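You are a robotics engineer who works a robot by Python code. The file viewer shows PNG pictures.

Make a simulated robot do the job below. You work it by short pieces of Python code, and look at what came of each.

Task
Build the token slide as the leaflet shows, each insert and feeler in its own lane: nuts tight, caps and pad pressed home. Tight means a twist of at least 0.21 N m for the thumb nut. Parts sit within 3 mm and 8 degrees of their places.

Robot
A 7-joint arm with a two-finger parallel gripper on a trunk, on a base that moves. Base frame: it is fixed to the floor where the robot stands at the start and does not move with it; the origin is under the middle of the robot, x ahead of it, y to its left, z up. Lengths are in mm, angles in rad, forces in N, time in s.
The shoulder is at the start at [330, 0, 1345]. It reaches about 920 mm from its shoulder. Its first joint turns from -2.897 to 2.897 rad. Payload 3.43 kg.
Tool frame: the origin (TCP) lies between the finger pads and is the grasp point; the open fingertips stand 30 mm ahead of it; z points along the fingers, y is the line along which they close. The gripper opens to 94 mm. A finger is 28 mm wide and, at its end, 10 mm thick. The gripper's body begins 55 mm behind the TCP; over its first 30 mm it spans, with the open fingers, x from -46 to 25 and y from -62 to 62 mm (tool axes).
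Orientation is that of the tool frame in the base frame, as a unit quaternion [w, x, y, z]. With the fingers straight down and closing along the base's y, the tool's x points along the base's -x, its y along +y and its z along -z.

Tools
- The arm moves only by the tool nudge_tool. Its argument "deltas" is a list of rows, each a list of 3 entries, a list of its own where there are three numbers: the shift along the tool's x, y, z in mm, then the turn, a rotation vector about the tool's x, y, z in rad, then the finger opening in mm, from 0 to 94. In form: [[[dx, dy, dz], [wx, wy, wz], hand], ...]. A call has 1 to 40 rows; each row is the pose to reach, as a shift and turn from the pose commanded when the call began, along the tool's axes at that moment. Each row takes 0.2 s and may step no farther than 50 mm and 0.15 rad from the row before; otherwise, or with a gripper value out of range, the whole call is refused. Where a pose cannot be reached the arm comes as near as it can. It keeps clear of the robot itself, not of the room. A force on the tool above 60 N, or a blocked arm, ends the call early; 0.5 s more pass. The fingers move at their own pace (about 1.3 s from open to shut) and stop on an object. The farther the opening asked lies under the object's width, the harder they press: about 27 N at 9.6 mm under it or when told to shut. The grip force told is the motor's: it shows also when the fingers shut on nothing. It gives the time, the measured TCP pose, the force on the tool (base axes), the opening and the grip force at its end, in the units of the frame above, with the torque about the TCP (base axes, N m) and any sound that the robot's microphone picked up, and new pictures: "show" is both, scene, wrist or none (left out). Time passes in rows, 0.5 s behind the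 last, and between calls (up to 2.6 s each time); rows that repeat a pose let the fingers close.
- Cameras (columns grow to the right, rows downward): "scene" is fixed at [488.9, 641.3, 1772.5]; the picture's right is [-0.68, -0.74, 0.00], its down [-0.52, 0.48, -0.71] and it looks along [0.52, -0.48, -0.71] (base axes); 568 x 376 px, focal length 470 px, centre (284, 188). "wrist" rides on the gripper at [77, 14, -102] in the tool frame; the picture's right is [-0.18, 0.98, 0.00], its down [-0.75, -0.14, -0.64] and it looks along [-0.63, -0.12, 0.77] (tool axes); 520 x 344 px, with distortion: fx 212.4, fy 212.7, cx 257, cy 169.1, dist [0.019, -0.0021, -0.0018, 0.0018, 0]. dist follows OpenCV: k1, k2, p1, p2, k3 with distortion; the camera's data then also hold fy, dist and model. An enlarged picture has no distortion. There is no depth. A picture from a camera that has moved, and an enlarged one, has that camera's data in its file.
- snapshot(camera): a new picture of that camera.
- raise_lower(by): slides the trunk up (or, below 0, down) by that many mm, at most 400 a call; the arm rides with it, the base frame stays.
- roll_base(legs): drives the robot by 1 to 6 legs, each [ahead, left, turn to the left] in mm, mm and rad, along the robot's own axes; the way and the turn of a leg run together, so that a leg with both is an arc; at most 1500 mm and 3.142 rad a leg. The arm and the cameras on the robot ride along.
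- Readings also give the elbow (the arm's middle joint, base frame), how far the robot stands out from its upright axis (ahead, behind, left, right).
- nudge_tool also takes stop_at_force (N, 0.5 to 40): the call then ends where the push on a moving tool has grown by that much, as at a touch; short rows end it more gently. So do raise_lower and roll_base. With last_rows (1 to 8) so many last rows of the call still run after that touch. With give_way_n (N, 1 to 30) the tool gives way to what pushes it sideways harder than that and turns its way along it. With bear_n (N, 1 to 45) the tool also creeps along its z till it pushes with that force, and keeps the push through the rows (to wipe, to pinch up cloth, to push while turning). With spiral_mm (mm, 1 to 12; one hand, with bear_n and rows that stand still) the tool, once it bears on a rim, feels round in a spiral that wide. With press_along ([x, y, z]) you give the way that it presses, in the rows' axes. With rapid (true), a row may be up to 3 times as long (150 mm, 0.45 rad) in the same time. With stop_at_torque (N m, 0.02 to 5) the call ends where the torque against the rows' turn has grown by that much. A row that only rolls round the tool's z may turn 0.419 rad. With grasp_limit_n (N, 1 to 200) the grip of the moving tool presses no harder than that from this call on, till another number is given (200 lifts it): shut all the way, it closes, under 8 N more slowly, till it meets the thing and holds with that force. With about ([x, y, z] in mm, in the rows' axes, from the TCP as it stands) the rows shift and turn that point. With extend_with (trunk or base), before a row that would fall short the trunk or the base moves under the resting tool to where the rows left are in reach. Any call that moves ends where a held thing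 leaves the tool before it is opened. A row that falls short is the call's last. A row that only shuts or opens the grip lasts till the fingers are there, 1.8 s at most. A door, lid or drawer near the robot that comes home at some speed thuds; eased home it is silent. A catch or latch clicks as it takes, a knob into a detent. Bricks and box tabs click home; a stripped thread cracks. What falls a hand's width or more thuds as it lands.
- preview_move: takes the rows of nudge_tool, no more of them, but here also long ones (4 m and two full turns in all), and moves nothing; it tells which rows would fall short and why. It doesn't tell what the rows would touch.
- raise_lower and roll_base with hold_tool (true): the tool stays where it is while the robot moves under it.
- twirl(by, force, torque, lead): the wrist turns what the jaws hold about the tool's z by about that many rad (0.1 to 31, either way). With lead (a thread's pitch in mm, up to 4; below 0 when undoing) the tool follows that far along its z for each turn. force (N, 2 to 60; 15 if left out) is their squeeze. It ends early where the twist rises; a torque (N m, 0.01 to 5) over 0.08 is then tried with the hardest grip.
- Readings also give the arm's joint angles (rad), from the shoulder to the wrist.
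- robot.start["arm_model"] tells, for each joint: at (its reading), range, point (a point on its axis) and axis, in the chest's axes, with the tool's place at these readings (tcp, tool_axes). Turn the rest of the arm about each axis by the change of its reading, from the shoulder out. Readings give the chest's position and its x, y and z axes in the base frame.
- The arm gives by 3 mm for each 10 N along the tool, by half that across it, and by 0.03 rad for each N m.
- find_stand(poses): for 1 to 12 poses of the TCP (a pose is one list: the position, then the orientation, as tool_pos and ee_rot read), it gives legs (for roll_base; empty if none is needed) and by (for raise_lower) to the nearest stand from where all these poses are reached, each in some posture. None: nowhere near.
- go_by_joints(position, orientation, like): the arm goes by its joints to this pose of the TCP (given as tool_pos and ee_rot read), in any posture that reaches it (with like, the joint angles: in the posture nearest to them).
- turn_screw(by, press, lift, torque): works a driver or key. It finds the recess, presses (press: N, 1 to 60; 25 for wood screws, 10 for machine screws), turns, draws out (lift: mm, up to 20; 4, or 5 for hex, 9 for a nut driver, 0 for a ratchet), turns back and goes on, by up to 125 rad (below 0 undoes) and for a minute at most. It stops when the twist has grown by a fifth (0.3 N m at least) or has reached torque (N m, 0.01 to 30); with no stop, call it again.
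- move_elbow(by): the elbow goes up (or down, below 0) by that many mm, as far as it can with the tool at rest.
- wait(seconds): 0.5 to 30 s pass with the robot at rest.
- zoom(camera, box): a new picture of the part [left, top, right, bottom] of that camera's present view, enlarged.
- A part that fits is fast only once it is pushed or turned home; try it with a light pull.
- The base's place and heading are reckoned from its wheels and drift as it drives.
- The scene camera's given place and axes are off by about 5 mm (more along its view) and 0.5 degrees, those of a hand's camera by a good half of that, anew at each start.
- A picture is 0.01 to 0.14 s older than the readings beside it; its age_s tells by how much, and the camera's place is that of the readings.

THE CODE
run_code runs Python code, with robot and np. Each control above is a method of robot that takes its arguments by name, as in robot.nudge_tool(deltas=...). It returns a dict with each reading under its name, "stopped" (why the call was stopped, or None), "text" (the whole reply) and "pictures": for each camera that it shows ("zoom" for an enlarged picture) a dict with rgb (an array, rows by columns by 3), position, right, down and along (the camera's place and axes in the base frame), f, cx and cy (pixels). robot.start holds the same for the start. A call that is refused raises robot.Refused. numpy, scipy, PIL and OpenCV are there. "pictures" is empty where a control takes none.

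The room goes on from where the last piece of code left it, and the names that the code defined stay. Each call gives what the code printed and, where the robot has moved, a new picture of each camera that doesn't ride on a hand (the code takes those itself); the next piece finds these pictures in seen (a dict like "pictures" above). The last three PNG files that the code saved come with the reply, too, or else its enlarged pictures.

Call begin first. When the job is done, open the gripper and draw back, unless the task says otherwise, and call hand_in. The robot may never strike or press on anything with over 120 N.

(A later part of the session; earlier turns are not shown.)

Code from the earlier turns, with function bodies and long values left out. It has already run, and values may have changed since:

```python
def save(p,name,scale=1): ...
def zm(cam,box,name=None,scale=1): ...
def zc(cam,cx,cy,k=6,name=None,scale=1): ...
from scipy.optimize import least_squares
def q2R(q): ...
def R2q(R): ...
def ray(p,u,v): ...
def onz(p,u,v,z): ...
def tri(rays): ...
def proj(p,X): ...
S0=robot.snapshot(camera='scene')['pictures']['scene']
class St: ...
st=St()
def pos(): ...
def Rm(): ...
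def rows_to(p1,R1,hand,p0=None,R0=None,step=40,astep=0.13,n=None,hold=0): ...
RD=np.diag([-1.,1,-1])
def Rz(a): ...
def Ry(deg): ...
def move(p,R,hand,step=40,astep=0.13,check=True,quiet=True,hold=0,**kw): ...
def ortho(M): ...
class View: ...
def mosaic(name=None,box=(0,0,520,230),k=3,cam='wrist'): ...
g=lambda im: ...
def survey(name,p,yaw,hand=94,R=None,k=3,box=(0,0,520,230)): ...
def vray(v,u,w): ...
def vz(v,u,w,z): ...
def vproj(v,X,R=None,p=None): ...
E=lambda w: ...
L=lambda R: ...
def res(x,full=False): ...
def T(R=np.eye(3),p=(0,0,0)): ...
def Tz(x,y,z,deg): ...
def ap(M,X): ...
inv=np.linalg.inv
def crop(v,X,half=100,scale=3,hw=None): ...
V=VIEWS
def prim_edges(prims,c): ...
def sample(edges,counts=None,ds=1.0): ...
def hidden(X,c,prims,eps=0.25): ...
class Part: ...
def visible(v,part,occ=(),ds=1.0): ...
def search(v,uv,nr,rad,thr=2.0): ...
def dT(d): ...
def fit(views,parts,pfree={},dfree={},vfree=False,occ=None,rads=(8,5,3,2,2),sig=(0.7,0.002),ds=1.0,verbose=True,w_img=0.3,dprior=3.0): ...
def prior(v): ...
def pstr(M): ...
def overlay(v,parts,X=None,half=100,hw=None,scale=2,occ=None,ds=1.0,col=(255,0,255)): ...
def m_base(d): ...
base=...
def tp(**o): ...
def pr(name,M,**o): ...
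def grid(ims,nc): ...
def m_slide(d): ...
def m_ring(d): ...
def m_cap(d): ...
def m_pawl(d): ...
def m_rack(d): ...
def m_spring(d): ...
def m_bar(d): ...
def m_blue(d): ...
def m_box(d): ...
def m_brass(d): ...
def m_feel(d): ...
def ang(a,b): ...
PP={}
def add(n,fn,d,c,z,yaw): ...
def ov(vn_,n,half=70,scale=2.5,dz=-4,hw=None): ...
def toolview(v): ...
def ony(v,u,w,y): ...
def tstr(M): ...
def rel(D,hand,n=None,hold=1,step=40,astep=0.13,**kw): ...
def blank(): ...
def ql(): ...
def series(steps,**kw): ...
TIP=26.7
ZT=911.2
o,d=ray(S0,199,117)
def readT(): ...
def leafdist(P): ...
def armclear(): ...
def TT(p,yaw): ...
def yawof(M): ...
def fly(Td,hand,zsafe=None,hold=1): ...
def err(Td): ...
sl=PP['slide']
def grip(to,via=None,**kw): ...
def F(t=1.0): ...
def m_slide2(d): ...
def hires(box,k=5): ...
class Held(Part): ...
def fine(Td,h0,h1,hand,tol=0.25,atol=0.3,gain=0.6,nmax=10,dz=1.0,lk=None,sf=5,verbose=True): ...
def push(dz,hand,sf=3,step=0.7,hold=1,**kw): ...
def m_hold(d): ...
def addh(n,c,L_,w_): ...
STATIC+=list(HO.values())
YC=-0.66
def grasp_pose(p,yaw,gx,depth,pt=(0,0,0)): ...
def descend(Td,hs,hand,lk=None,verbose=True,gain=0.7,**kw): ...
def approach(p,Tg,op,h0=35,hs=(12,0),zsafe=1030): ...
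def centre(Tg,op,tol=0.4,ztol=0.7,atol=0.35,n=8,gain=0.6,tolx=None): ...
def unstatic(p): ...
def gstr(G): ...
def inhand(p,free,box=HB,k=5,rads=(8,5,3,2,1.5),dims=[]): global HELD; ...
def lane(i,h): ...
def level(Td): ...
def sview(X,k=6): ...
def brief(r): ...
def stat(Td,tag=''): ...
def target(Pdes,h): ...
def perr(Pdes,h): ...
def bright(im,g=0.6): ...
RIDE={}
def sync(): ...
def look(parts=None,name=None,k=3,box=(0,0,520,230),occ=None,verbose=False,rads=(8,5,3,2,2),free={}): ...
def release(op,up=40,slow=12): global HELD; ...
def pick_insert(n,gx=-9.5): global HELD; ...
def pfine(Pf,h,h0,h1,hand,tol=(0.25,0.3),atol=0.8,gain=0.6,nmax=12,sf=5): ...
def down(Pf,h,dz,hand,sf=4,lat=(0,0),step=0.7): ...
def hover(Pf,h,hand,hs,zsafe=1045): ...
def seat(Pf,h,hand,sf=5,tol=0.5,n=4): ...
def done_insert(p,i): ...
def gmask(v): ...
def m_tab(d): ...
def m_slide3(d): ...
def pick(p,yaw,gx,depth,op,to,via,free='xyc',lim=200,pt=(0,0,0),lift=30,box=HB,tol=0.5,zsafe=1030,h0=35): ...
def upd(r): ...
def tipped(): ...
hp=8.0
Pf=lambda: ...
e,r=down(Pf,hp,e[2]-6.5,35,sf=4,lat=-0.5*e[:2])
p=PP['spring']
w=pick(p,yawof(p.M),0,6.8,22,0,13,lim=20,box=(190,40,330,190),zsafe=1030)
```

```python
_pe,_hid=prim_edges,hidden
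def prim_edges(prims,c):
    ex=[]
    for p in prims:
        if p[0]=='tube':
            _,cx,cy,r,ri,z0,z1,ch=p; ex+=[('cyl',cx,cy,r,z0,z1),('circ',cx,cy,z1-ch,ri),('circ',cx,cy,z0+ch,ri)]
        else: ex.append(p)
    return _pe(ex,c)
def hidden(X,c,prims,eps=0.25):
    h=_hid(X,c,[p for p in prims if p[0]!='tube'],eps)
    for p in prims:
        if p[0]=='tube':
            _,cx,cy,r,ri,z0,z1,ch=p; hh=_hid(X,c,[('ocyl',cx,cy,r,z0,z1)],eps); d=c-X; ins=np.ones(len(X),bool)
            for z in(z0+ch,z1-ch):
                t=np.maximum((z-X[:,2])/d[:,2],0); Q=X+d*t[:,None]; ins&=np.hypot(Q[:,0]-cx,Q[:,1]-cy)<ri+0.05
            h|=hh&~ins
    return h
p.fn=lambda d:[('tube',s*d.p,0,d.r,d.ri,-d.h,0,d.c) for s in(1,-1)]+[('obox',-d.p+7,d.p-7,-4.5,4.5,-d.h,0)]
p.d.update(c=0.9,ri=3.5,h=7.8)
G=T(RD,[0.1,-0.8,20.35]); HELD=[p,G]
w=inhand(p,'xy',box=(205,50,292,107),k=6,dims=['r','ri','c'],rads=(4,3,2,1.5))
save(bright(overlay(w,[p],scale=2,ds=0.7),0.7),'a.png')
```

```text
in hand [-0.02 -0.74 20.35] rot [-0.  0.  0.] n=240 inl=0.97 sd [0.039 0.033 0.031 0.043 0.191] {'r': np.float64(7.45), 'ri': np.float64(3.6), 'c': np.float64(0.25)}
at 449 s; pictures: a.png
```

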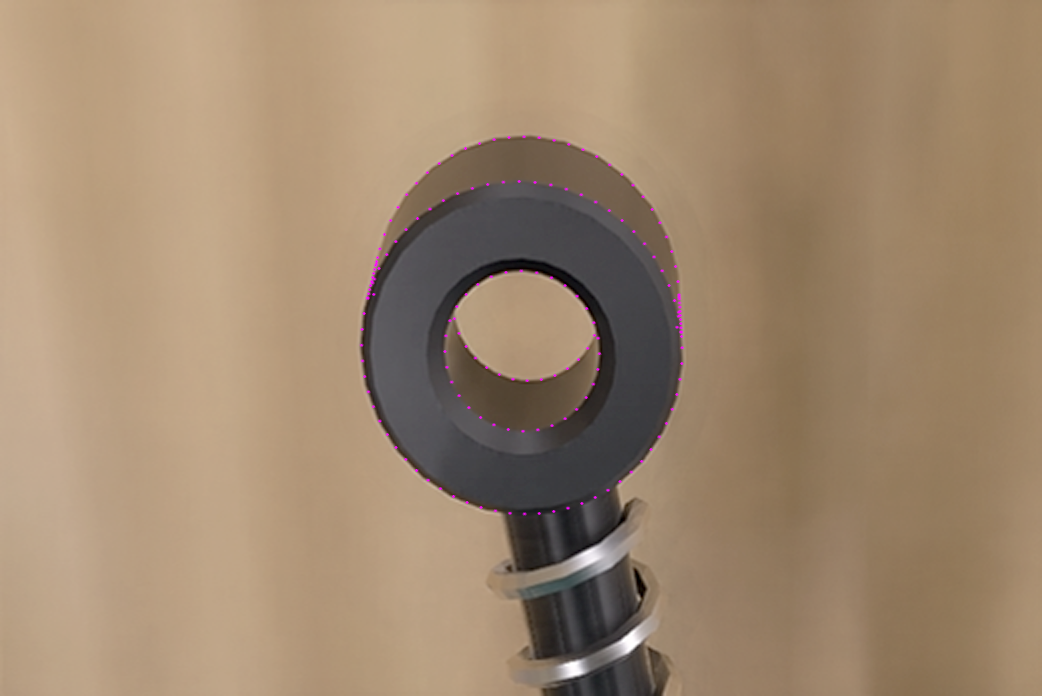

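```python
hp=7.9
def Pf():
    a=ap(base.M,[base.d['qx'],base.d['qy'],0]); b=ap(sl.M,[sl.d['sx'],sl.d['sy'],0]); c=(a+b)/2
    return Tz(c[0],c[1],sl.M[2,3]+hp,ang(a,b))
move([1040,-60,1045],Ry(-73),0); move([990,120,1045],Ry(10),0)
hover(Pf,hp,0,[50,28]); ok=pfine(Pf,hp,20,18.2,0,tol=(0.45,0.4),nmax=12,gain=0.5,atol=0.45)
print(np.linalg.norm(ap(base.M,[base.d['qx'],base.d['qy'],0])[:2]-ap(sl.M,[sl.d['sx'],sl.d['sy'],0])[:2]),armclear(),st.r['joint angles'])
save(bright(overlay(st.v,[p,sl,base],scale=1,ds=1.5,occ=STATIC+[p]),0.8),'a.png')
w=hires((205,50,292,107),k=6); save(bright(overlay(w,[p,base],scale=1.5,occ=STATIC+[p]),0.8),'b.png')
```

```text
tool [926.21 286.17 1012.24] yaw 96.65 tilt [-0.12  0.3 ] read [927.0, 286.8, 1012.3] n=759 inl=0.79 
h=28 err [-0.51 -0.15  0.69] [ 0.14  0.39 -0.21] F [0.0, -0.2, -0.1] n=675 inl=0.77
 fine ok 6 [ 0.16 -0.17 18.33] 0.19
74.46763270457063 {'forearm': 267, 'hand': 187} [-1.962, 1.044, 1.693, 1.941, -1.035, -1.635, -1.667]
at 464 s; pictures: scene, a.png, b.png
```

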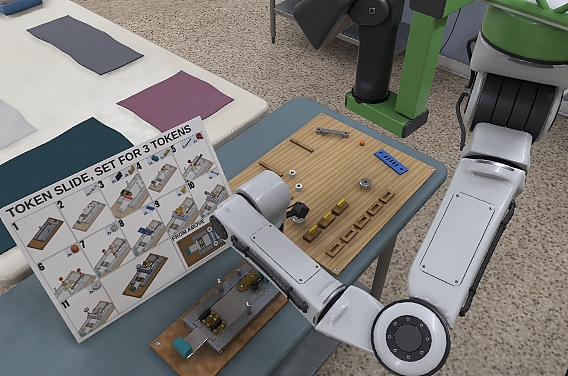

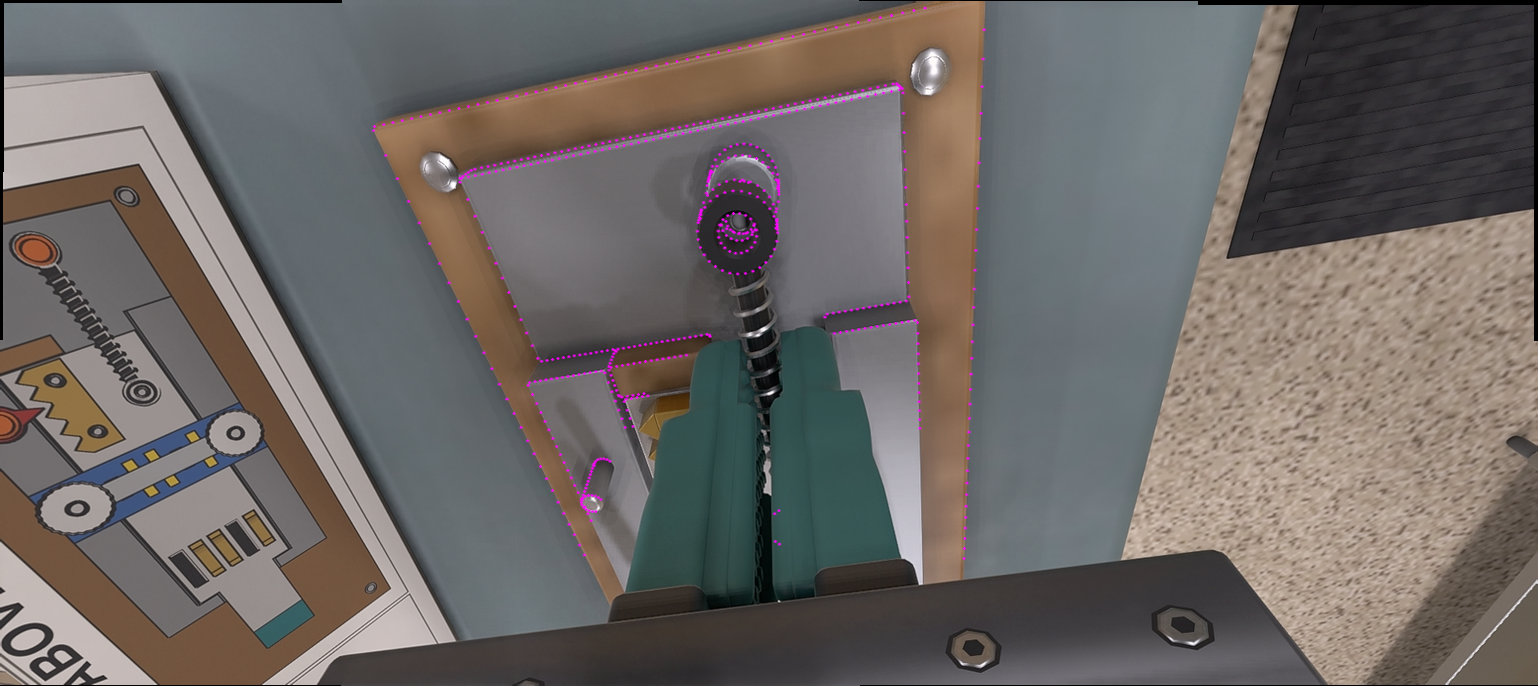

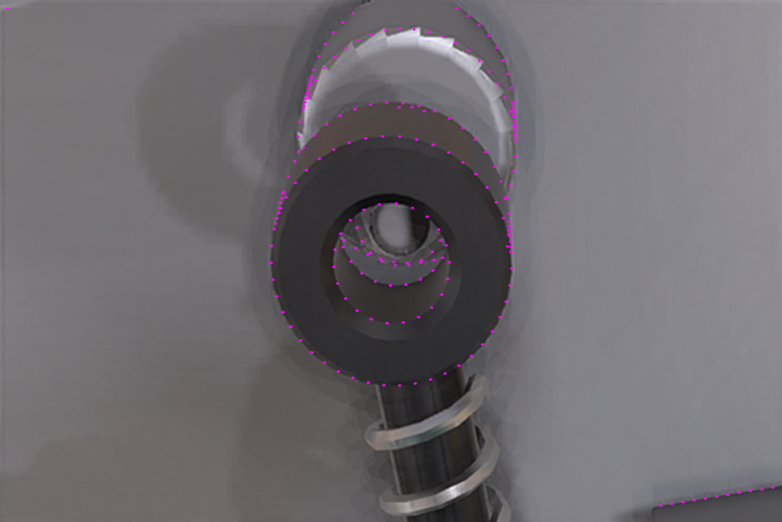

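```python
e=perr(Pf(),hp); e,r=down(Pf,hp,e[2]-15,0,sf=2.5,lat=-0.5*e[:2])
if not r['stopped']: e,r=down(Pf,hp,e[2]-10,0,sf=2.5,lat=-0.5*e[:2])
if not r['stopped']: e,r=down(Pf,hp,e[2]-3,0,sf=2.5,lat=-0.5*e[:2])
print(F()); w=inhand(p,'xy',box=(205,50,292,107),k=6,rads=(4,3,2,1.5))
save(bright(overlay(w,[p,base],scale=1.2,occ=STATIC+[p]),0.8),'a.png')
s=sview(p.M[:3,3]); save(bright(s.img,0.8),'b.png',1.5)
```

```text
down 3.3 -> [ 0.18  0.31 14.3 ] F [-0.01, 0.36, 0.34] M [0.02, -0.01, -0.03] gap 7.3  
 down 4.3 -> [-0.41 -0.16 10.05] F [-0.28, 0.66, 0.16] M [0.02, 0.03, 0.01] gap 7.3  
 down 7.0 -> [ 0.22 -0.31  3.17] F [0.06, 0.47, 0.58] M [0.0, 0.01, 0.01] gap 7.3  
(array([ 0.13,  0.14, -0.2 ]), array([0.04, 0.03, 0.02]))
in hand [-0.02 -0.74 20.35] rot [-0.  0.  0.] n=240 inl=0.86 sd [0.041 0.036] {}
at 472 s; pictures: scene, a.png, b.png
```

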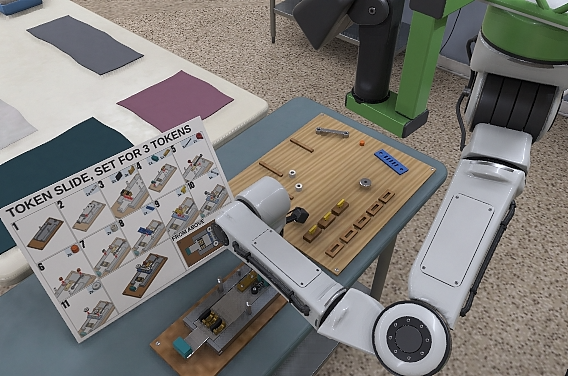

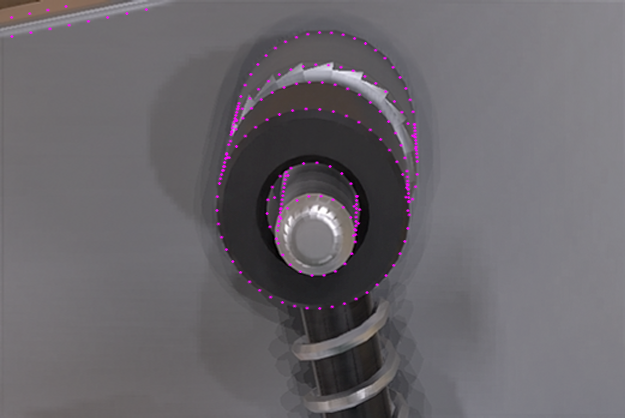

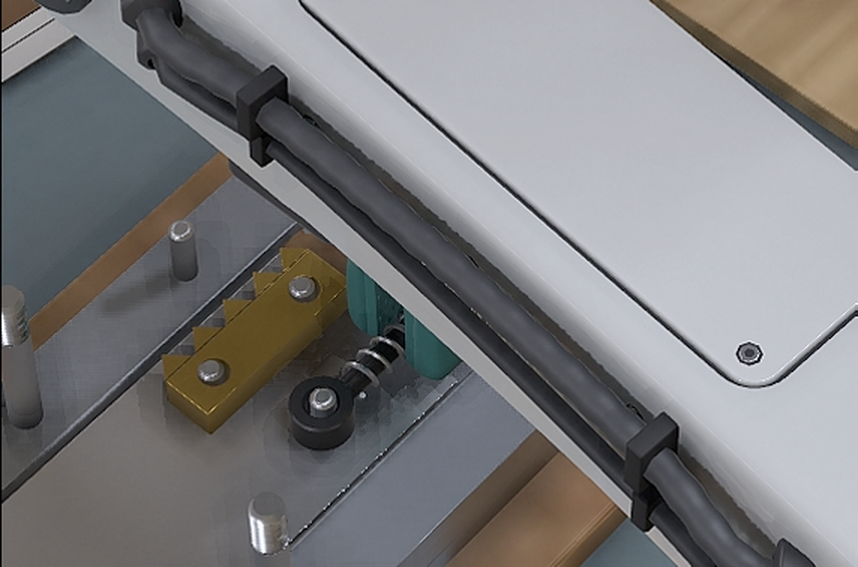

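```python
assert seat(Pf,hp,0,sf=3.5,tol=0.7)
release(12,up=60,slow=14); p.M=Pf(); STATIC.append(p); look(verbose=True)
for uv in[(383,298),(366,282),(402,320),(440,207),(500,245),(480,215),(425,255)]: print(uv,(onz(S0,*uv,1389)-[589,316,1389]).round(0))
am=robot.start['arm_model']
def fk(q,chest=None,ax=None):
    chest=np.array(st.r['chest position']) if chest is None else chest; ax=np.array(st.r['chest axes']).T if ax is None else ax
    M=T(ortho(ax),chest); out=[]
    for i in range(7):
        P=np.array(am['point'][i]); a=np.array(am['axis'][i]); a=a/np.linalg.norm(a); out.append((ap(M,P),M[:3,:3]@a))
        R=E(a*(q[i]-am['at'][i])); M=M@T(R,P-R@P)
    return out,M@T(ortho(np.array(am['tool_axes']).T),am['tcp'])
o,Tt=fk(st.r['joint angles']); print(Tt[:3,3],st.r['tool_pos'],o[3][0],st.r['elbow'],o[5])
move([940,250,1050],Ry(60),30); move([1000,110,1050],Ry(-40),30); move([1060,60,1030],Ry(-176),30); print(st.r['text']); print(armclear())
zc('scene',260,150,2.5,'a.png',2)
```

```text
down 4.4 -> [-0.31  0.54  0.76] F [-0.19, 0.93, 2.24] M [-0.08, -0.01, 0.03] gap 7.3  
time_s=474.6 tool_pos=[929.7, 287.4, 962.2] contact_force=[0.0, 1.0, 0.0] ft_torque=[-0.03, -0.01, 0.02] finger_gap=7.3 grasp_force=15.2 | STOP stopped in row 3: the force on the tool changed by as much a 
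 down 2.0 -> [-0.24  0.52  0.73] F [0.0, 1.0, 0.0] M [-0.03, -0.01, 0.02] gap 7.3 STOP 
time_s=475.8 tool_pos=[928.3, 287.6, 962.1] contact_force=[1.2, 0.4, -0.5] ft_torque=[0.0, 0.0, -0.01] finger_gap=7.3 grasp_force=15.4 | STOP stopped in row 3: the force on the tool changed by as much a 
 down 1.9 -> [-0.44  0.46  0.85] F [1.2, 0.4, -0.5] M [0.0, 0.0, -0.01] gap 7.3 STOP 
time_s=477.0 tool_pos=[928.3, 287.5, 962.2] contact_force=[0.9, 2.3, -1.0] ft_torque=[0.05, 0.01, 0.04] finger_gap=7.3 grasp_force=15.4 | STOP stopped in row 4: the force on the tool changed by as much a 
 down 2.1 -> [-0.49  0.41  0.86] F [0.9, 2.3, -1.0] M [0.05, 0.01, 0.04] gap 7.3 STOP 
Traceback (most recent call last):
  File "code73", line 2, in <module>
    assert seat(Pf,hp,0,sf=3.5,tol=0.7)
           ~~~~^^^^^^^^^^^^^^^^^^^^^^^^
AssertionError
at 477 s; pictures: scene, 3543_zoom.png, 3544_zoom.png, 3545_zoom.png
```

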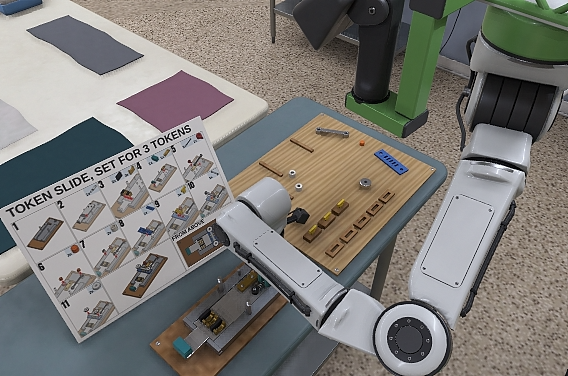

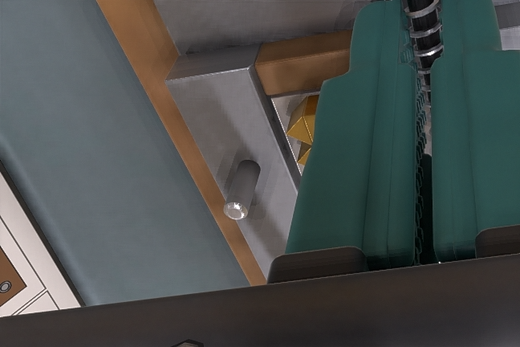

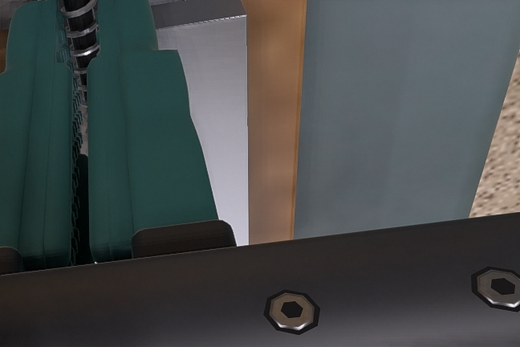

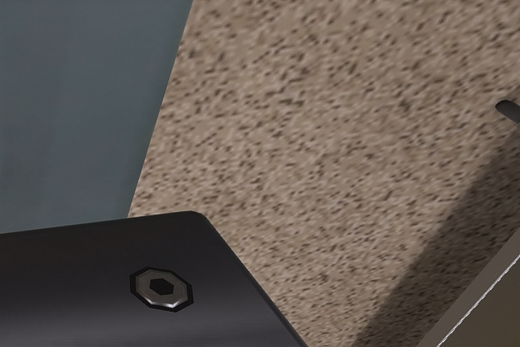

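```python
release(12,up=60,slow=14); p.M=Pf(); STATIC.append(p); look(verbose=True); V['sp1v']=st.v
for uv in[(383,298),(366,282),(402,320),(440,207),(500,245),(480,215),(425,255)]: print(uv,(onz(S0,*uv,1389)-[589,316,1389]).round(0))
am=robot.start['arm_model']
def fk(q,chest=None,ax=None):
    chest=np.array(st.r['chest position']) if chest is None else chest; ax=np.array(st.r['chest axes']).T if ax is None else ax
    M=T(ortho(ax),chest); out=[]
    for i in range(7):
        P=np.array(am['point'][i]); a=np.array(am['axis'][i]); a=a/np.linalg.norm(a); out.append((ap(M,P),M[:3,:3]@a))
        R=E(a*(q[i]-am['at'][i])); M=M@T(R,P-R@P)
    return out,M@T(ortho(np.array(am['tool_axes']).T),am['tcp'])
o,Tt=fk(st.r['joint angles']); print(Tt[:3,3],st.r['tool_pos'],o[3][0],st.r['elbow'],o[5])
move([940,250,1050],Ry(60),30); move([1000,110,1050],Ry(-40),30); move([1060,60,1030],Ry(-176),30); print(st.r['text']); print(armclear())
s=sview(p.M[:3,3]); save(bright(s.img,0.8),'b.png',1.5)
zc('scene',260,150,2.5,'a.png',2)
```

```text
time_s=478.2 tool_pos=[928.4, 285.3, 963.3] contact_force=[0.3, -0.4, 0.0] ft_torque=[-0.03, -0.01, 0.01] finger_gap=11.7 grasp_force=0.0  ['mean force: [-0.27, 0.7, -0.06]']
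tool [928.35 285.12 1022.50] yaw 96.72 tilt [-0.07 -0.16] read [928.4, 286.1, 1021.9] n=963 inl=0.76 
(383, 298) [13. 97.  0.]
(366, 282) [35. 95.  0.]
(402, 320) [-13. 102.   0.]
(440, 207) [ 43. -40.   0.]
(500, 245) [-29. -41.   0.]
(480, 215) [  7. -62.   0.]
(425, 255) [16. 27.  0.]
[ 929.086  285.8   1017.833] [928.4, 286.1, 1021.9] [ 601.631  321.388 1189.579] [581.1, 321.6, 1196.3] (array([ 928.842,  284.907, 1222.831]), array([-0.015, -1.   , -0.004]))
time_s: 489.8
tool_pos: [1059.4, 60.6, 1030.0]
ee_rot: [-0.002, 0.999, 0.035, 0.0]
contact_force: [0.2, 0.3, 0.6]
ft_torque: [0.0, 0.0, -0.02]
finger_gap: 29.7
grasp_force: 0.0
joint angles: [-1.126, 1.452, 1.848, 1.97, -1.333, -1.36, 2.189]
elbow: [861.1, 324.3, 1324.0]
joints allow a turn about the tool's z of: [0.0, -5.585]
trunk travel left (down, up): [-571.0, 39.0]
robot x, y, heading: [338.2, 0.0, 0.005]
stands out: [825.0, 429.0, 387.0, 295.0]
chest position: [689.8, 5.4, 1371.2]
chest axes: [[0.9999, 0.0066, -0.0152], [-0.0066, 1.0, -0.0001], [0.0152, 0.0003, 0.9999]]
{'forearm': 238, 'hand': 185}
at 490 s; pictures: scene, b.png, a.png
```

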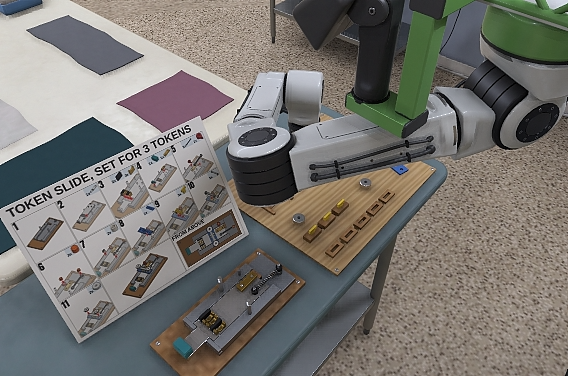

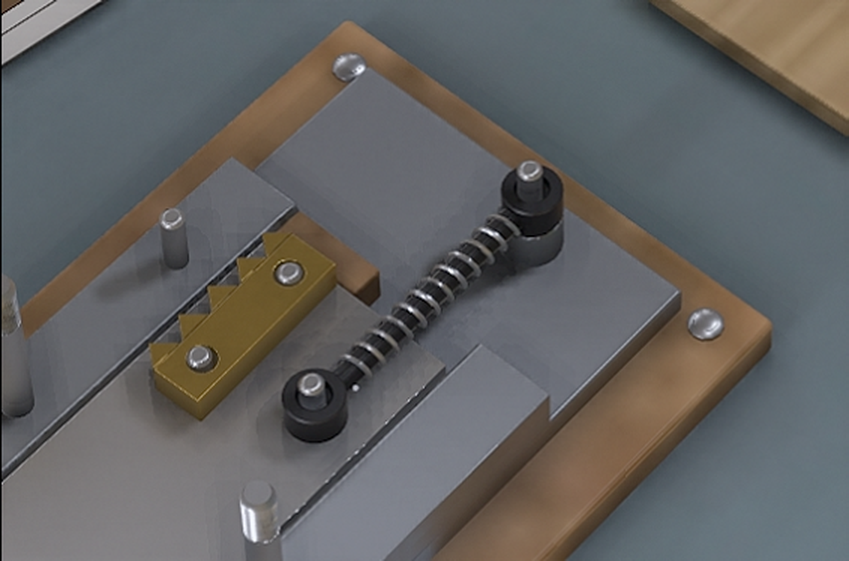

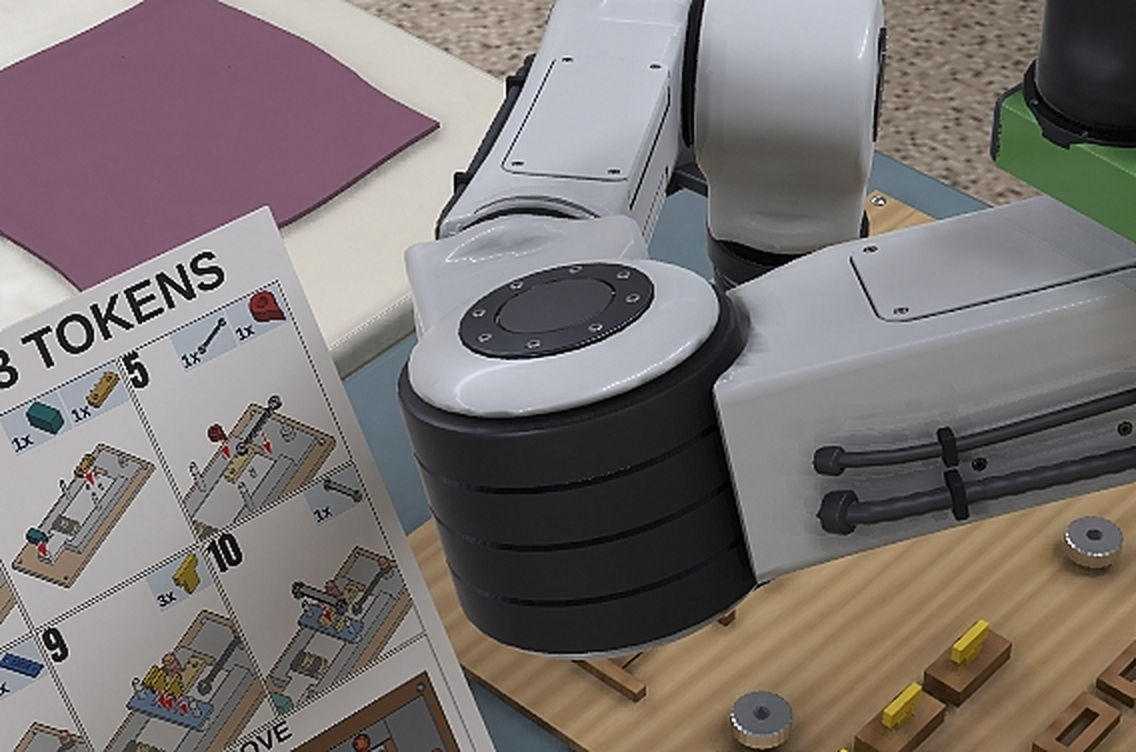

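```python
def armpts(q,chest=None):
    o,Tt=fk(q,chest); W_,a6=o[5]; out=-a6; P=[]
    el=o[4][0]; f=o[4][1]/np.linalg.norm(o[4][1]); n=np.cross(out,f); an=np.linspace(0,6.28,16,endpoint=False)
    for s in np.linspace(-52,104,7): P+=[W_+out*s+48*(np.cos(a)*f+np.sin(a)*n) for a in an]
    for t in np.linspace(0,1,8):
        c=el+(W_+out*72-el)*t; P+=[c+np.cos(a)*out*(50-18*t)+np.sin(a)*n*48 for a in an]
    c=o[3][0]; P+=[c+95*d/np.linalg.norm(d) for d in np.random.RandomState(0).randn(80,3)]
    for z in(-55,-85,-120,-160): P+=list(ap(Tt,[[x,y,z] for x in(-50,40) for y in(-65,65)]))
    P+=list(ap(Tt,[[x,y,z] for x in(60,115) for y in(-15,45) for z in(-85,-140)]))
    return np.array(P)
def ik(Td,q0,elbow_z=None,chest=None):
    def f(q):
        o,Tt=fk(q,chest); r=np.r_[Tt[:3,3]-Td[:3,3],200*L(Tt[:3,:3]@Td[:3,:3].T),0.3*(q-q0)]
        return np.r_[r,0.3*(o[3][0][2]-elbow_z)] if elbow_z else r
    return least_squares(f,np.array(q0,float)).x
q=np.array(st.r['joint angles']); qf=q+[0,0,0,0,np.pi,0,-np.pi]; qf[5]*=-1
for nm,Td in(('pawl',TT([1158,115.6,939],-176)),('cap1',TT([1144.8,146.6,941],-176)),('cap1',TT([1144.8,146.6,941],0))):
    for q0,tag in((q,'now'),(qf,'flipped')):
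        for ez in(1230,1300,1400):
            s=ik(Td,q0,ez); print(nm,tag,ez,s.round(2),round(leafdist(armpts(s))))
```

```text
pawl now 1230 [-1.05  1.22  1.76  1.47 -1.23 -1.34  2.59] 2
pawl now 1300 [-0.96  1.45  2.03  1.46 -1.48 -1.09  2.53] 0
pawl now 1400 [-0.71  1.76  2.56  1.47 -2.01 -0.63  2.63] 2
pawl flipped 1230 [-1.09  1.24  1.91  1.86  2.01  1.35 -0.94] 32
pawl flipped 1300 [-1.    1.45  2.09  1.87  1.88  1.11 -1.04] 32
pawl flipped 1400 [-0.78  1.75  2.43  1.88  1.68  0.69 -1.14] 32
cap1 now 1230 [-1.13  1.22  1.76  1.49 -1.22 -1.35  2.65] 0
cap1 now 1300 [-1.04  1.44  2.03  1.48 -1.47 -1.1   2.59] 0
cap1 now 1400 [-0.79  1.75  2.53  1.49 -1.97 -0.65  2.67] 0
cap1 flipped 1230 [-1.17  1.24  1.91  1.88  2.01  1.36 -0.88] 1
cap1 flipped 1300 [-1.08  1.45  2.09  1.89  1.89  1.12 -0.98] 1
cap1 flipped 1400 [-0.86  1.75  2.42  1.9   1.7   0.7  -1.09] 1
cap1 now 1230 [-1.13  1.22  1.76  1.49 -1.22 -1.35 -0.42] 0
cap1 now 1300 [-1.04  1.44  2.03  1.48 -1.47 -1.1  -0.48] 0
cap1 now 1400 [-0.79  1.76  2.53  1.49 -1.97 -0.65 -0.4 ] 0
cap1 flipped 1230 [-1.17  1.24  1.91  1.88  2.01  1.36 -3.96] 3
cap1 flipped 1300 [-1.08  1.45  2.09  1.89  1.89  1.12 -4.05] 3
cap1 flipped 1400 [-0.86  1.75  2.42  1.9   1.7   0.7  -4.16] 3
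at 490 s; pictures: none, as the robot has not moved
```

```python
def tiltpose(c,yaw,tilt,gx,ztip):
    """tool leaning about its closing axis; the point of the fingertip edge at tool x=gx lies over c at height ztip"""
    R=Ry(yaw)@E([0,np.radians(tilt),0]); return T(R,np.array([c[0],c[1],ztip])-R@[gx,YC,TIP])
for nm,c,yaws in(('pawl',PP['pawl'].M[:3,3],(4,20,28)),('cap1',PP['cap1'].M[:3,3],(20,45,70))):
    for yaw in yaws:
        for tilt in(-15,-20,-25):
            Td=tiltpose(c,yaw,tilt,8,914); s=ik(Td,[-1.05,1.3,1.8,1.7,-1.2,-1.3,-0.8],1270); s2=ik(T(p=[0,0,40])@Td,s,1290)
            print(nm,yaw,tilt,(Td[:3,3]-205*Td[:3,2]).round(0),s.round(2),round(leafdist(armpts(s))),round(leafdist(armpts(s2))))
```

```text
pawl 4 -15 [1109.  113. 1140.] [-1.1   1.35  1.92  1.65 -1.11 -1.04 -0.77] 22 31
pawl 4 -20 [1090.  111. 1134.] [-1.14  1.35  1.94  1.72 -1.   -0.99 -0.86] 32 32
pawl 4 -25 [1071.  110. 1127.] [-1.16  1.35  1.96  1.78 -0.88 -0.95 -0.95] 33 33
pawl 20 -15 [1112.   98. 1140.] [-1.07  1.35  1.92  1.66 -1.05 -1.11 -1.1 ] 26 26
pawl 20 -20 [1094.   92. 1134.] [-1.09  1.35  1.93  1.73 -0.93 -1.1  -1.2 ] 29 29
pawl 20 -25 [1076.   85. 1127.] [-1.1   1.35  1.95  1.79 -0.8  -1.09 -1.3 ] 32 32
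pawl 28 -15 [1115.   92. 1140.] [-1.05  1.35  1.91  1.65 -1.04 -1.15 -1.26] 25 25
pawl 28 -20 [1098.   83. 1134.] [-1.06  1.35  1.93  1.72 -0.92 -1.15 -1.36] 29 29
pawl 28 -25 [1081.   74. 1127.] [-1.07  1.35  1.95  1.79 -0.79 -1.16 -1.46] 33 35
cap1 20 -15 [1096.  129. 1140.] [-1.16  1.35  1.92  1.68 -1.05 -1.1  -1.04] 0 1
cap1 20 -20 [1077.  123. 1134.] [-1.19  1.35  1.94  1.76 -0.93 -1.08 -1.14] 0 9
cap1 20 -25 [1059.  116. 1127.] [-1.2   1.35  1.96  1.82 -0.8  -1.06 -1.24] 1 17
cap1 45 -15 [1107.  110. 1140.] [-1.11  1.35  1.91  1.67 -1.02 -1.22 -1.51] 7 28
cap1 45 -20 [1094.   96. 1134.] [-1.1   1.35  1.93  1.73 -0.91 -1.25 -1.61] 14 35
cap1 45 -25 [1080.   83. 1127.] [-1.09  1.35  1.95  1.78 -0.8  -1.28 -1.71] 22 42
cap1 70 -15 [1126.   98. 1140.] [-1.04  1.35  1.9   1.61 -1.06 -1.33 -1.93] 25 39
cap1 70 -20 [1120.   79. 1134.] [-1.01  1.35  1.91  1.64 -0.97 -1.38 -2.01] 40 56
cap1 70 -25 [1113.   62. 1127.] [-0.98  1.35  1.93  1.67 -0.89 -1.43 -2.09] 48 66
at 490 s; pictures: none, as the robot has not moved
```

```python
def clear(): return round(leafdist(armpts(np.array(st.r['joint angles']))))
p=PP['cap1']; p.M[2,3]=923.8; p.d.update(h=12.6,c=1.7)
move([1060,20,1030],Ry(-50),22); move([1060,0,1030],Ry(75),22)
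Tg=tiltpose(p.M[:3,3],75,-20,7,915.5)
move(Tg[:3,3]+[-60,-80,60],Tg[:3,:3],22); print(clear(),st.r['joint angles'])
move(Tg[:3,3]+[0,0,45],Tg[:3,:3],22,step=20,stop_at_force=6); print(clear(),st.r['joint angles']); look(verbose=True)
save(overlay(st.v,[p,PP['pawl']],scale=1,ds=1.5,occ=STATIC),'a.png'); zc('scene',240,150,3,'b.png',1.5)
```

```text
141 [-1.035, 1.178, 1.707, 1.965, -0.867, -1.801, -2.213]
57 [-1.075, 1.223, 1.688, 1.705, -0.881, -1.634, -1.962]
tool [1143.63 143.04 987.53] yaw 74.69 tilt [ -4.88 -18.84] read [1145.4, 143.7, 987.6] n=1494 inl=0.79
at 504 s; pictures: scene, a.png, b.png
```

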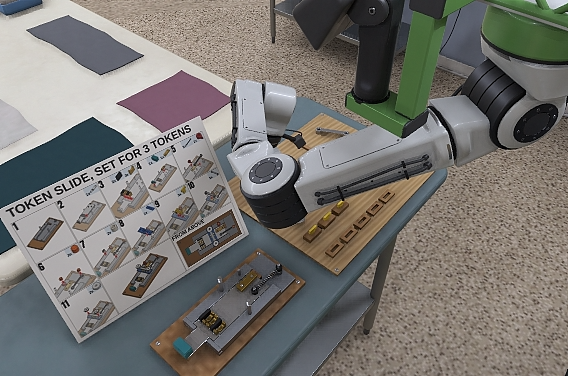

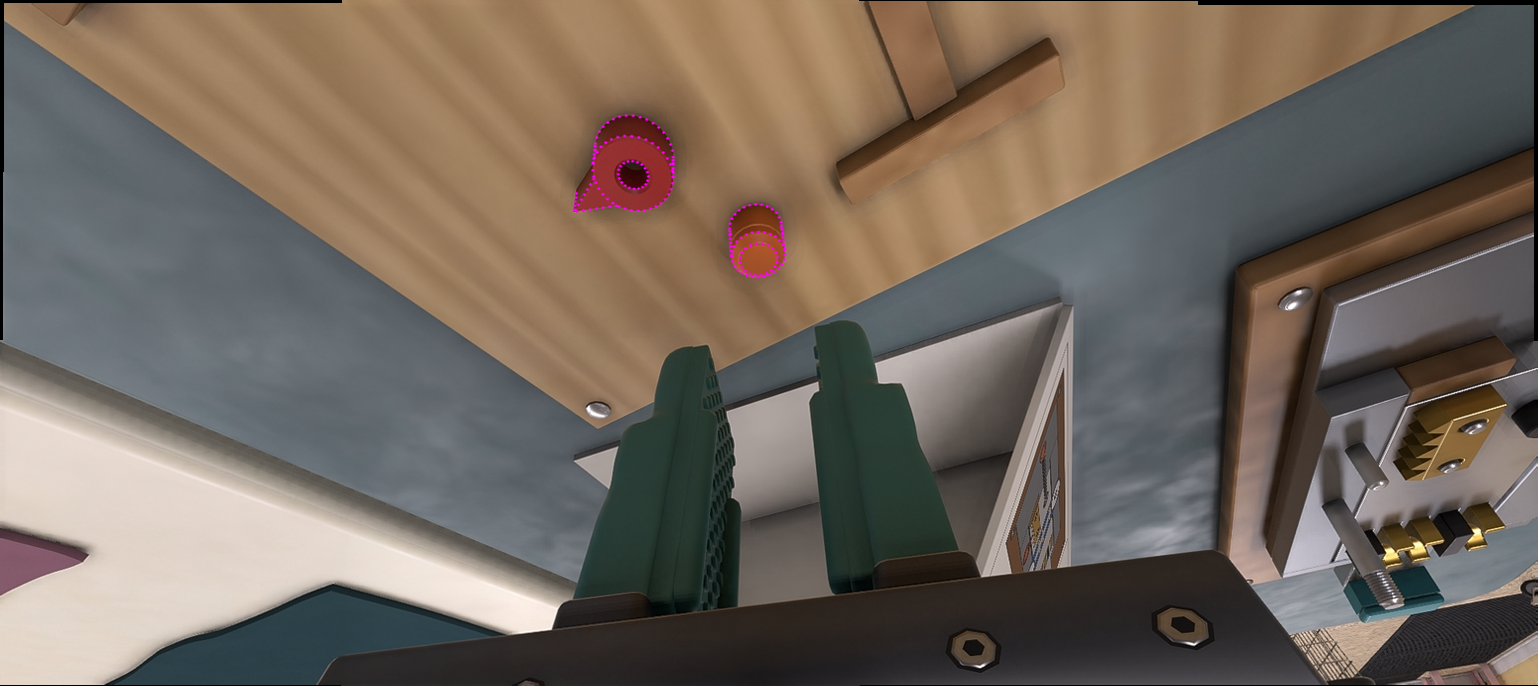

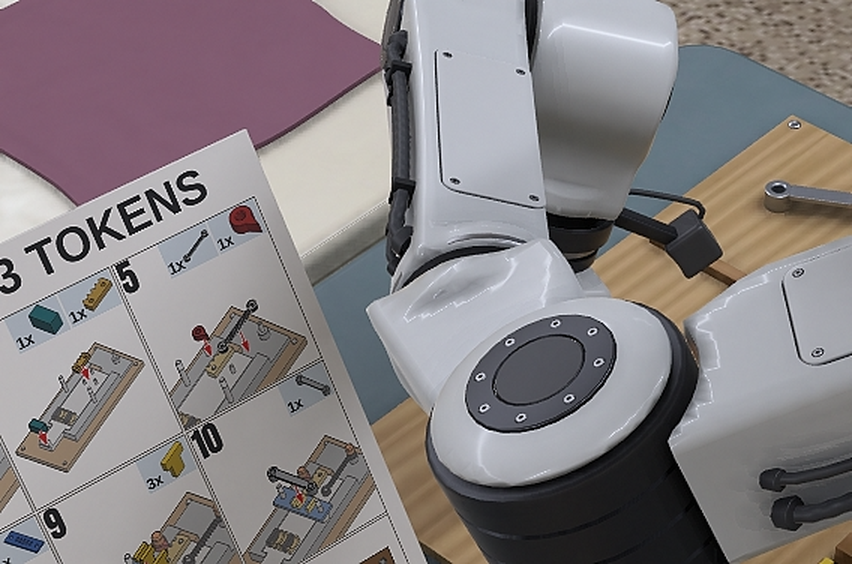

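```python
def relocate(p,Tg,op,spot,via):
    global HELD
    descend(Tg,[20,7,0],op,stop_at_force=5); print('clear',clear()); centre(Tg,op,tol=0.6,tolx=1.0,ztol=0.6,atol=0.6)
    grip(0,via=via,grasp_limit_n=15); unstatic(p); look(occ=STATIC+[p]); w=inhand(p,'xy'); z0=st.T[2,3]; R0=st.T[:3,:3].copy()
    push(-10,0,sf=6,step=2); push(-25,0,sf=6,step=5); look(); w=inhand(p,'xy')
    off=st.T[:3,3]-p.M[:3,3]
    move(st.T[:3,3]+[-50,-70,10],R0,0,step=20)
    Td=T(R0,[spot[0]+off[0],spot[1]+off[1],z0]); move(Td[:3,3]+[0,0,40],R0,0,step=20); look(); descend(Td,[6],0,stop_at_force=4)
    r=push(st.T[2,3]-z0+1.0,0,sf=2.5,step=0.5); look(); print('dz',st.T[2,3]-z0); M=p.M.copy(); zt=ZT+p.d['h']
    grip(op); HELD=[]; push(-14,op,sf=4,step=2); push(-30,op,sf=4,step=6)
    p.M=Tz(M[0,3],M[1,3],zt,yawof(M)); look(occ=STATIC+[p]); fit([st.v],[p],{p.name:'xyc' if p.name=='pawl' else 'xy'},occ=STATIC+[p]); STATIC.append(p)
    return w
w=relocate(p,Tg,22,(1065,-45),17)
save(overlay(st.v,[p],scale=1,ds=1.5,occ=STATIC),'a.png')
```

```text
h=20 err [-1.07 -0.39  0.8 ] [-0.1   0.31  0.24] F [-0.4, 0.2, -0.7] n=1265 inl=0.76
h=7 err [-0.02 -0.55  0.42] [0.3  0.04 0.24] F [-1.0, 0.0, 0.2] n=1193 inl=0.79
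h=0 err [ 0.58 -0.24 -0.13] [-0.01 -0.26 -0.25] F [-0.2, 0.0, 0.3] n=1138 inl=0.79
clear 44
centred 1 [-0.36  0.61 -0.07] [-0.04 -0.31 -0.28]
time_s=509.8 tool_pos=[1143.9, 147.3, 943.5] contact_force=[0.3, 0.1, 0.3] ft_torque=[-0.03, -0.04, 0.01] finger_gap=13.3 grasp_force=15.3  ['mean force: [0.03, -0.04, 0.66]']
in hand [ 4.87 -0.82 19.22] rot [13.08 16.94 74.21] n=136 inl=0.96 sd [0.099 0.083] {}
in hand [ 4.92 -0.84 19.2 ] rot [13.08 16.94 74.21] n=136 inl=0.96 sd [0.099 0.076] {}
h=6 err [-1.23  1.05  0.24] [-0.04  0.15 -0.06] F [0.2, 0.1, -0.4] n=1685 inl=0.83
dz -0.2288666511503834
time_s=522.6 tool_pos=[1064.6, -45.0, 942.1] contact_force=[-0.6, 0.0, -0.4] ft_torque=[0.02, 0.0, 0.02] finger_gap=22.4 grasp_force=0.0  ['mean force: [0.03, -0.04, 0.2]']
fit: n=117 inl=0.83 rms=0.44
   cap1 [1064.23 -44.13 923.80] yaw -0.06 tilt [0. 0.] {}
at 526 s; pictures: scene, a.png
```

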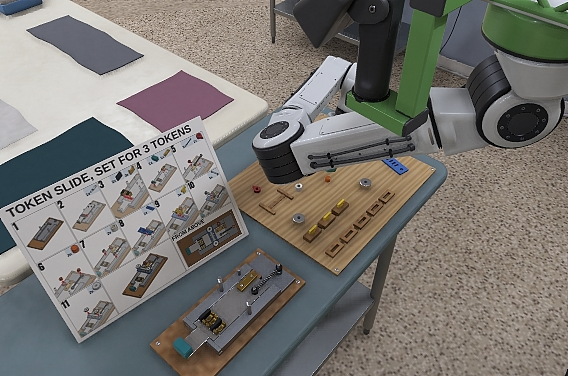

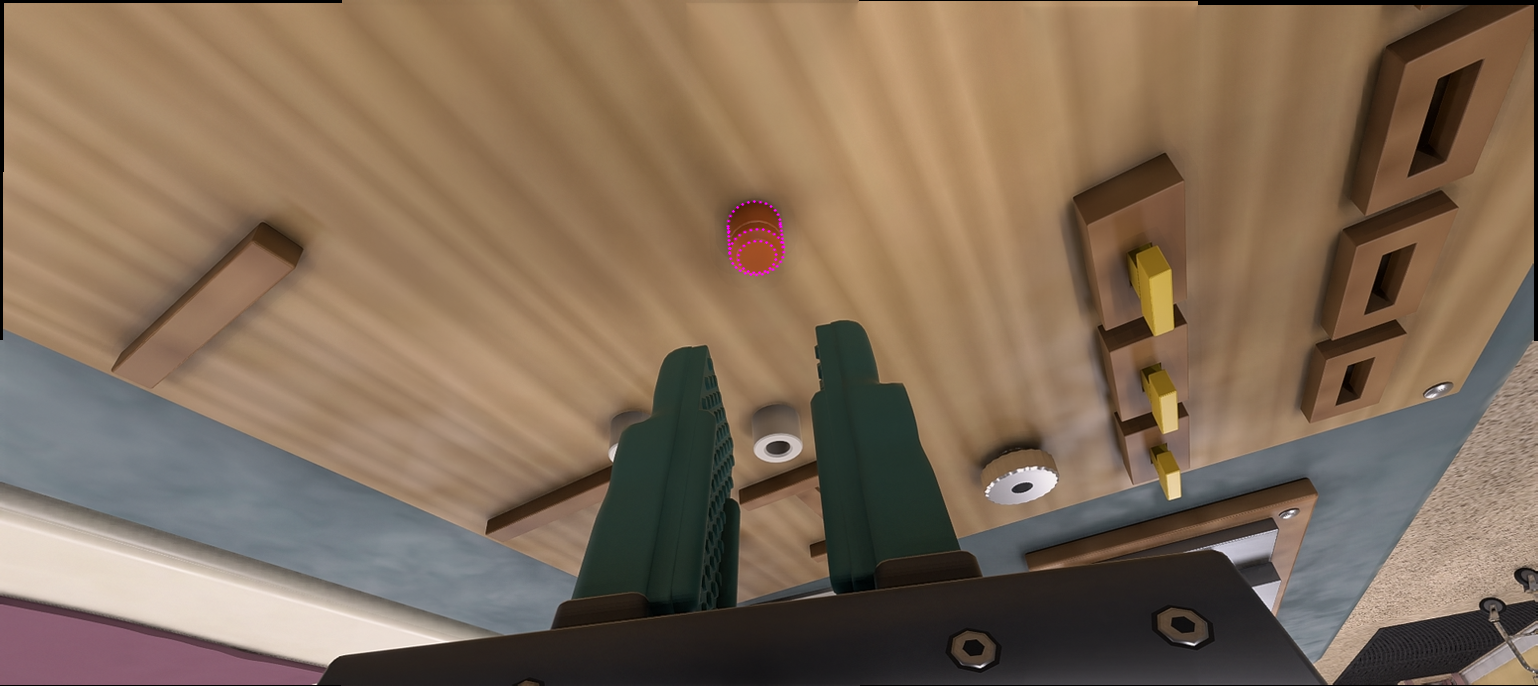

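```python
p=PP['pawl']
Tg=tiltpose(p.M[:3,3],8,-24,8.5,914.3)
move([1075,0,1010],Tg[:3,:3],25); move(Tg[:3,3]+[-50,-40,60],Tg[:3,:3],25); print(clear(),st.r['joint angles'])
move(Tg[:3,3]+[0,0,45],Tg[:3,:3],25,step=20,stop_at_force=6); print(clear(),st.r['joint angles']); look(verbose=True)
assert clear()>25
w=relocate(p,Tg,25,(1110,-120),21)
save(bright(overlay(w,[],scale=1),0.8),'b.png'); save(overlay(st.v,[p],scale=1,ds=1.5,occ=STATIC),'a.png')
```

```text
81 [-1.166, 1.436, 1.92, 2.056, -0.864, -1.154, -1.218]
35 [-1.155, 1.435, 1.918, 1.847, -0.956, -1.021, -1.042]
tool [1157.42 113.30 988.12] yaw 8.17 tilt [-22.96  -2.82] read [1155.9, 113.3, 987.1] n=849 inl=0.91 
h=20 err [ 2.05  1.22 -1.79] [-0.12 -0.07 -0.05] F [-0.3, -0.4, 0.0] n=918 inl=0.88
h=7 err [ 0.78 -0.61  0.85] [0.2  0.32 0.01] F [-0.6, 0.1, 0.8] n=962 inl=0.80
h=0 err [-0.55  0.33 -0.44] [-0.11  0.02  0.05] F [1.3, -0.2, 0.8] n=989 inl=0.78
clear 33
centred 0 [-0.55  0.33 -0.44] [-0.11  0.02  0.05]
time_s=538.5 tool_pos=[1157.5, 114.5, 941.2] contact_force=[-0.8, -0.5, -0.4] ft_torque=[0.02, -0.01, 0.01] finger_gap=17.2 grasp_force=13.3  ['mean force: [-0.17, 0.13, 0.26]']
in hand [ 5.82 -0.87 22.04] rot [ 0.99 24.05  4.24] n=195 inl=0.79 sd [0.092 0.079] {}
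in hand [ 5.79 -0.93 22.06] rot [ 0.99 24.05  4.24] n=194 inl=0.79 sd [0.086 0.076] {}
h=6 err [-1.49  0.19 -0.12] [-0.11  0.12 -0.03] F [0.2, 0.2, -0.2] n=970 inl=0.81
dz -0.48378870593921874
time_s=551.6 tool_pos=[1106.5, -119.2, 941.5] contact_force=[-0.7, 0.6, 2.7] ft_torque=[0.0, 0.03, 0.05] finger_gap=25.3 grasp_force=0.4  ['mean force: [-0.46, -0.02, 2.85]']
fit: n=151 inl=0.85 rms=0.24
   pawl [1109.31 -119.92 919.08] yaw 2.13 tilt [0. 0.] {}
at 555 s; pictures: scene, b.png, a.png
```

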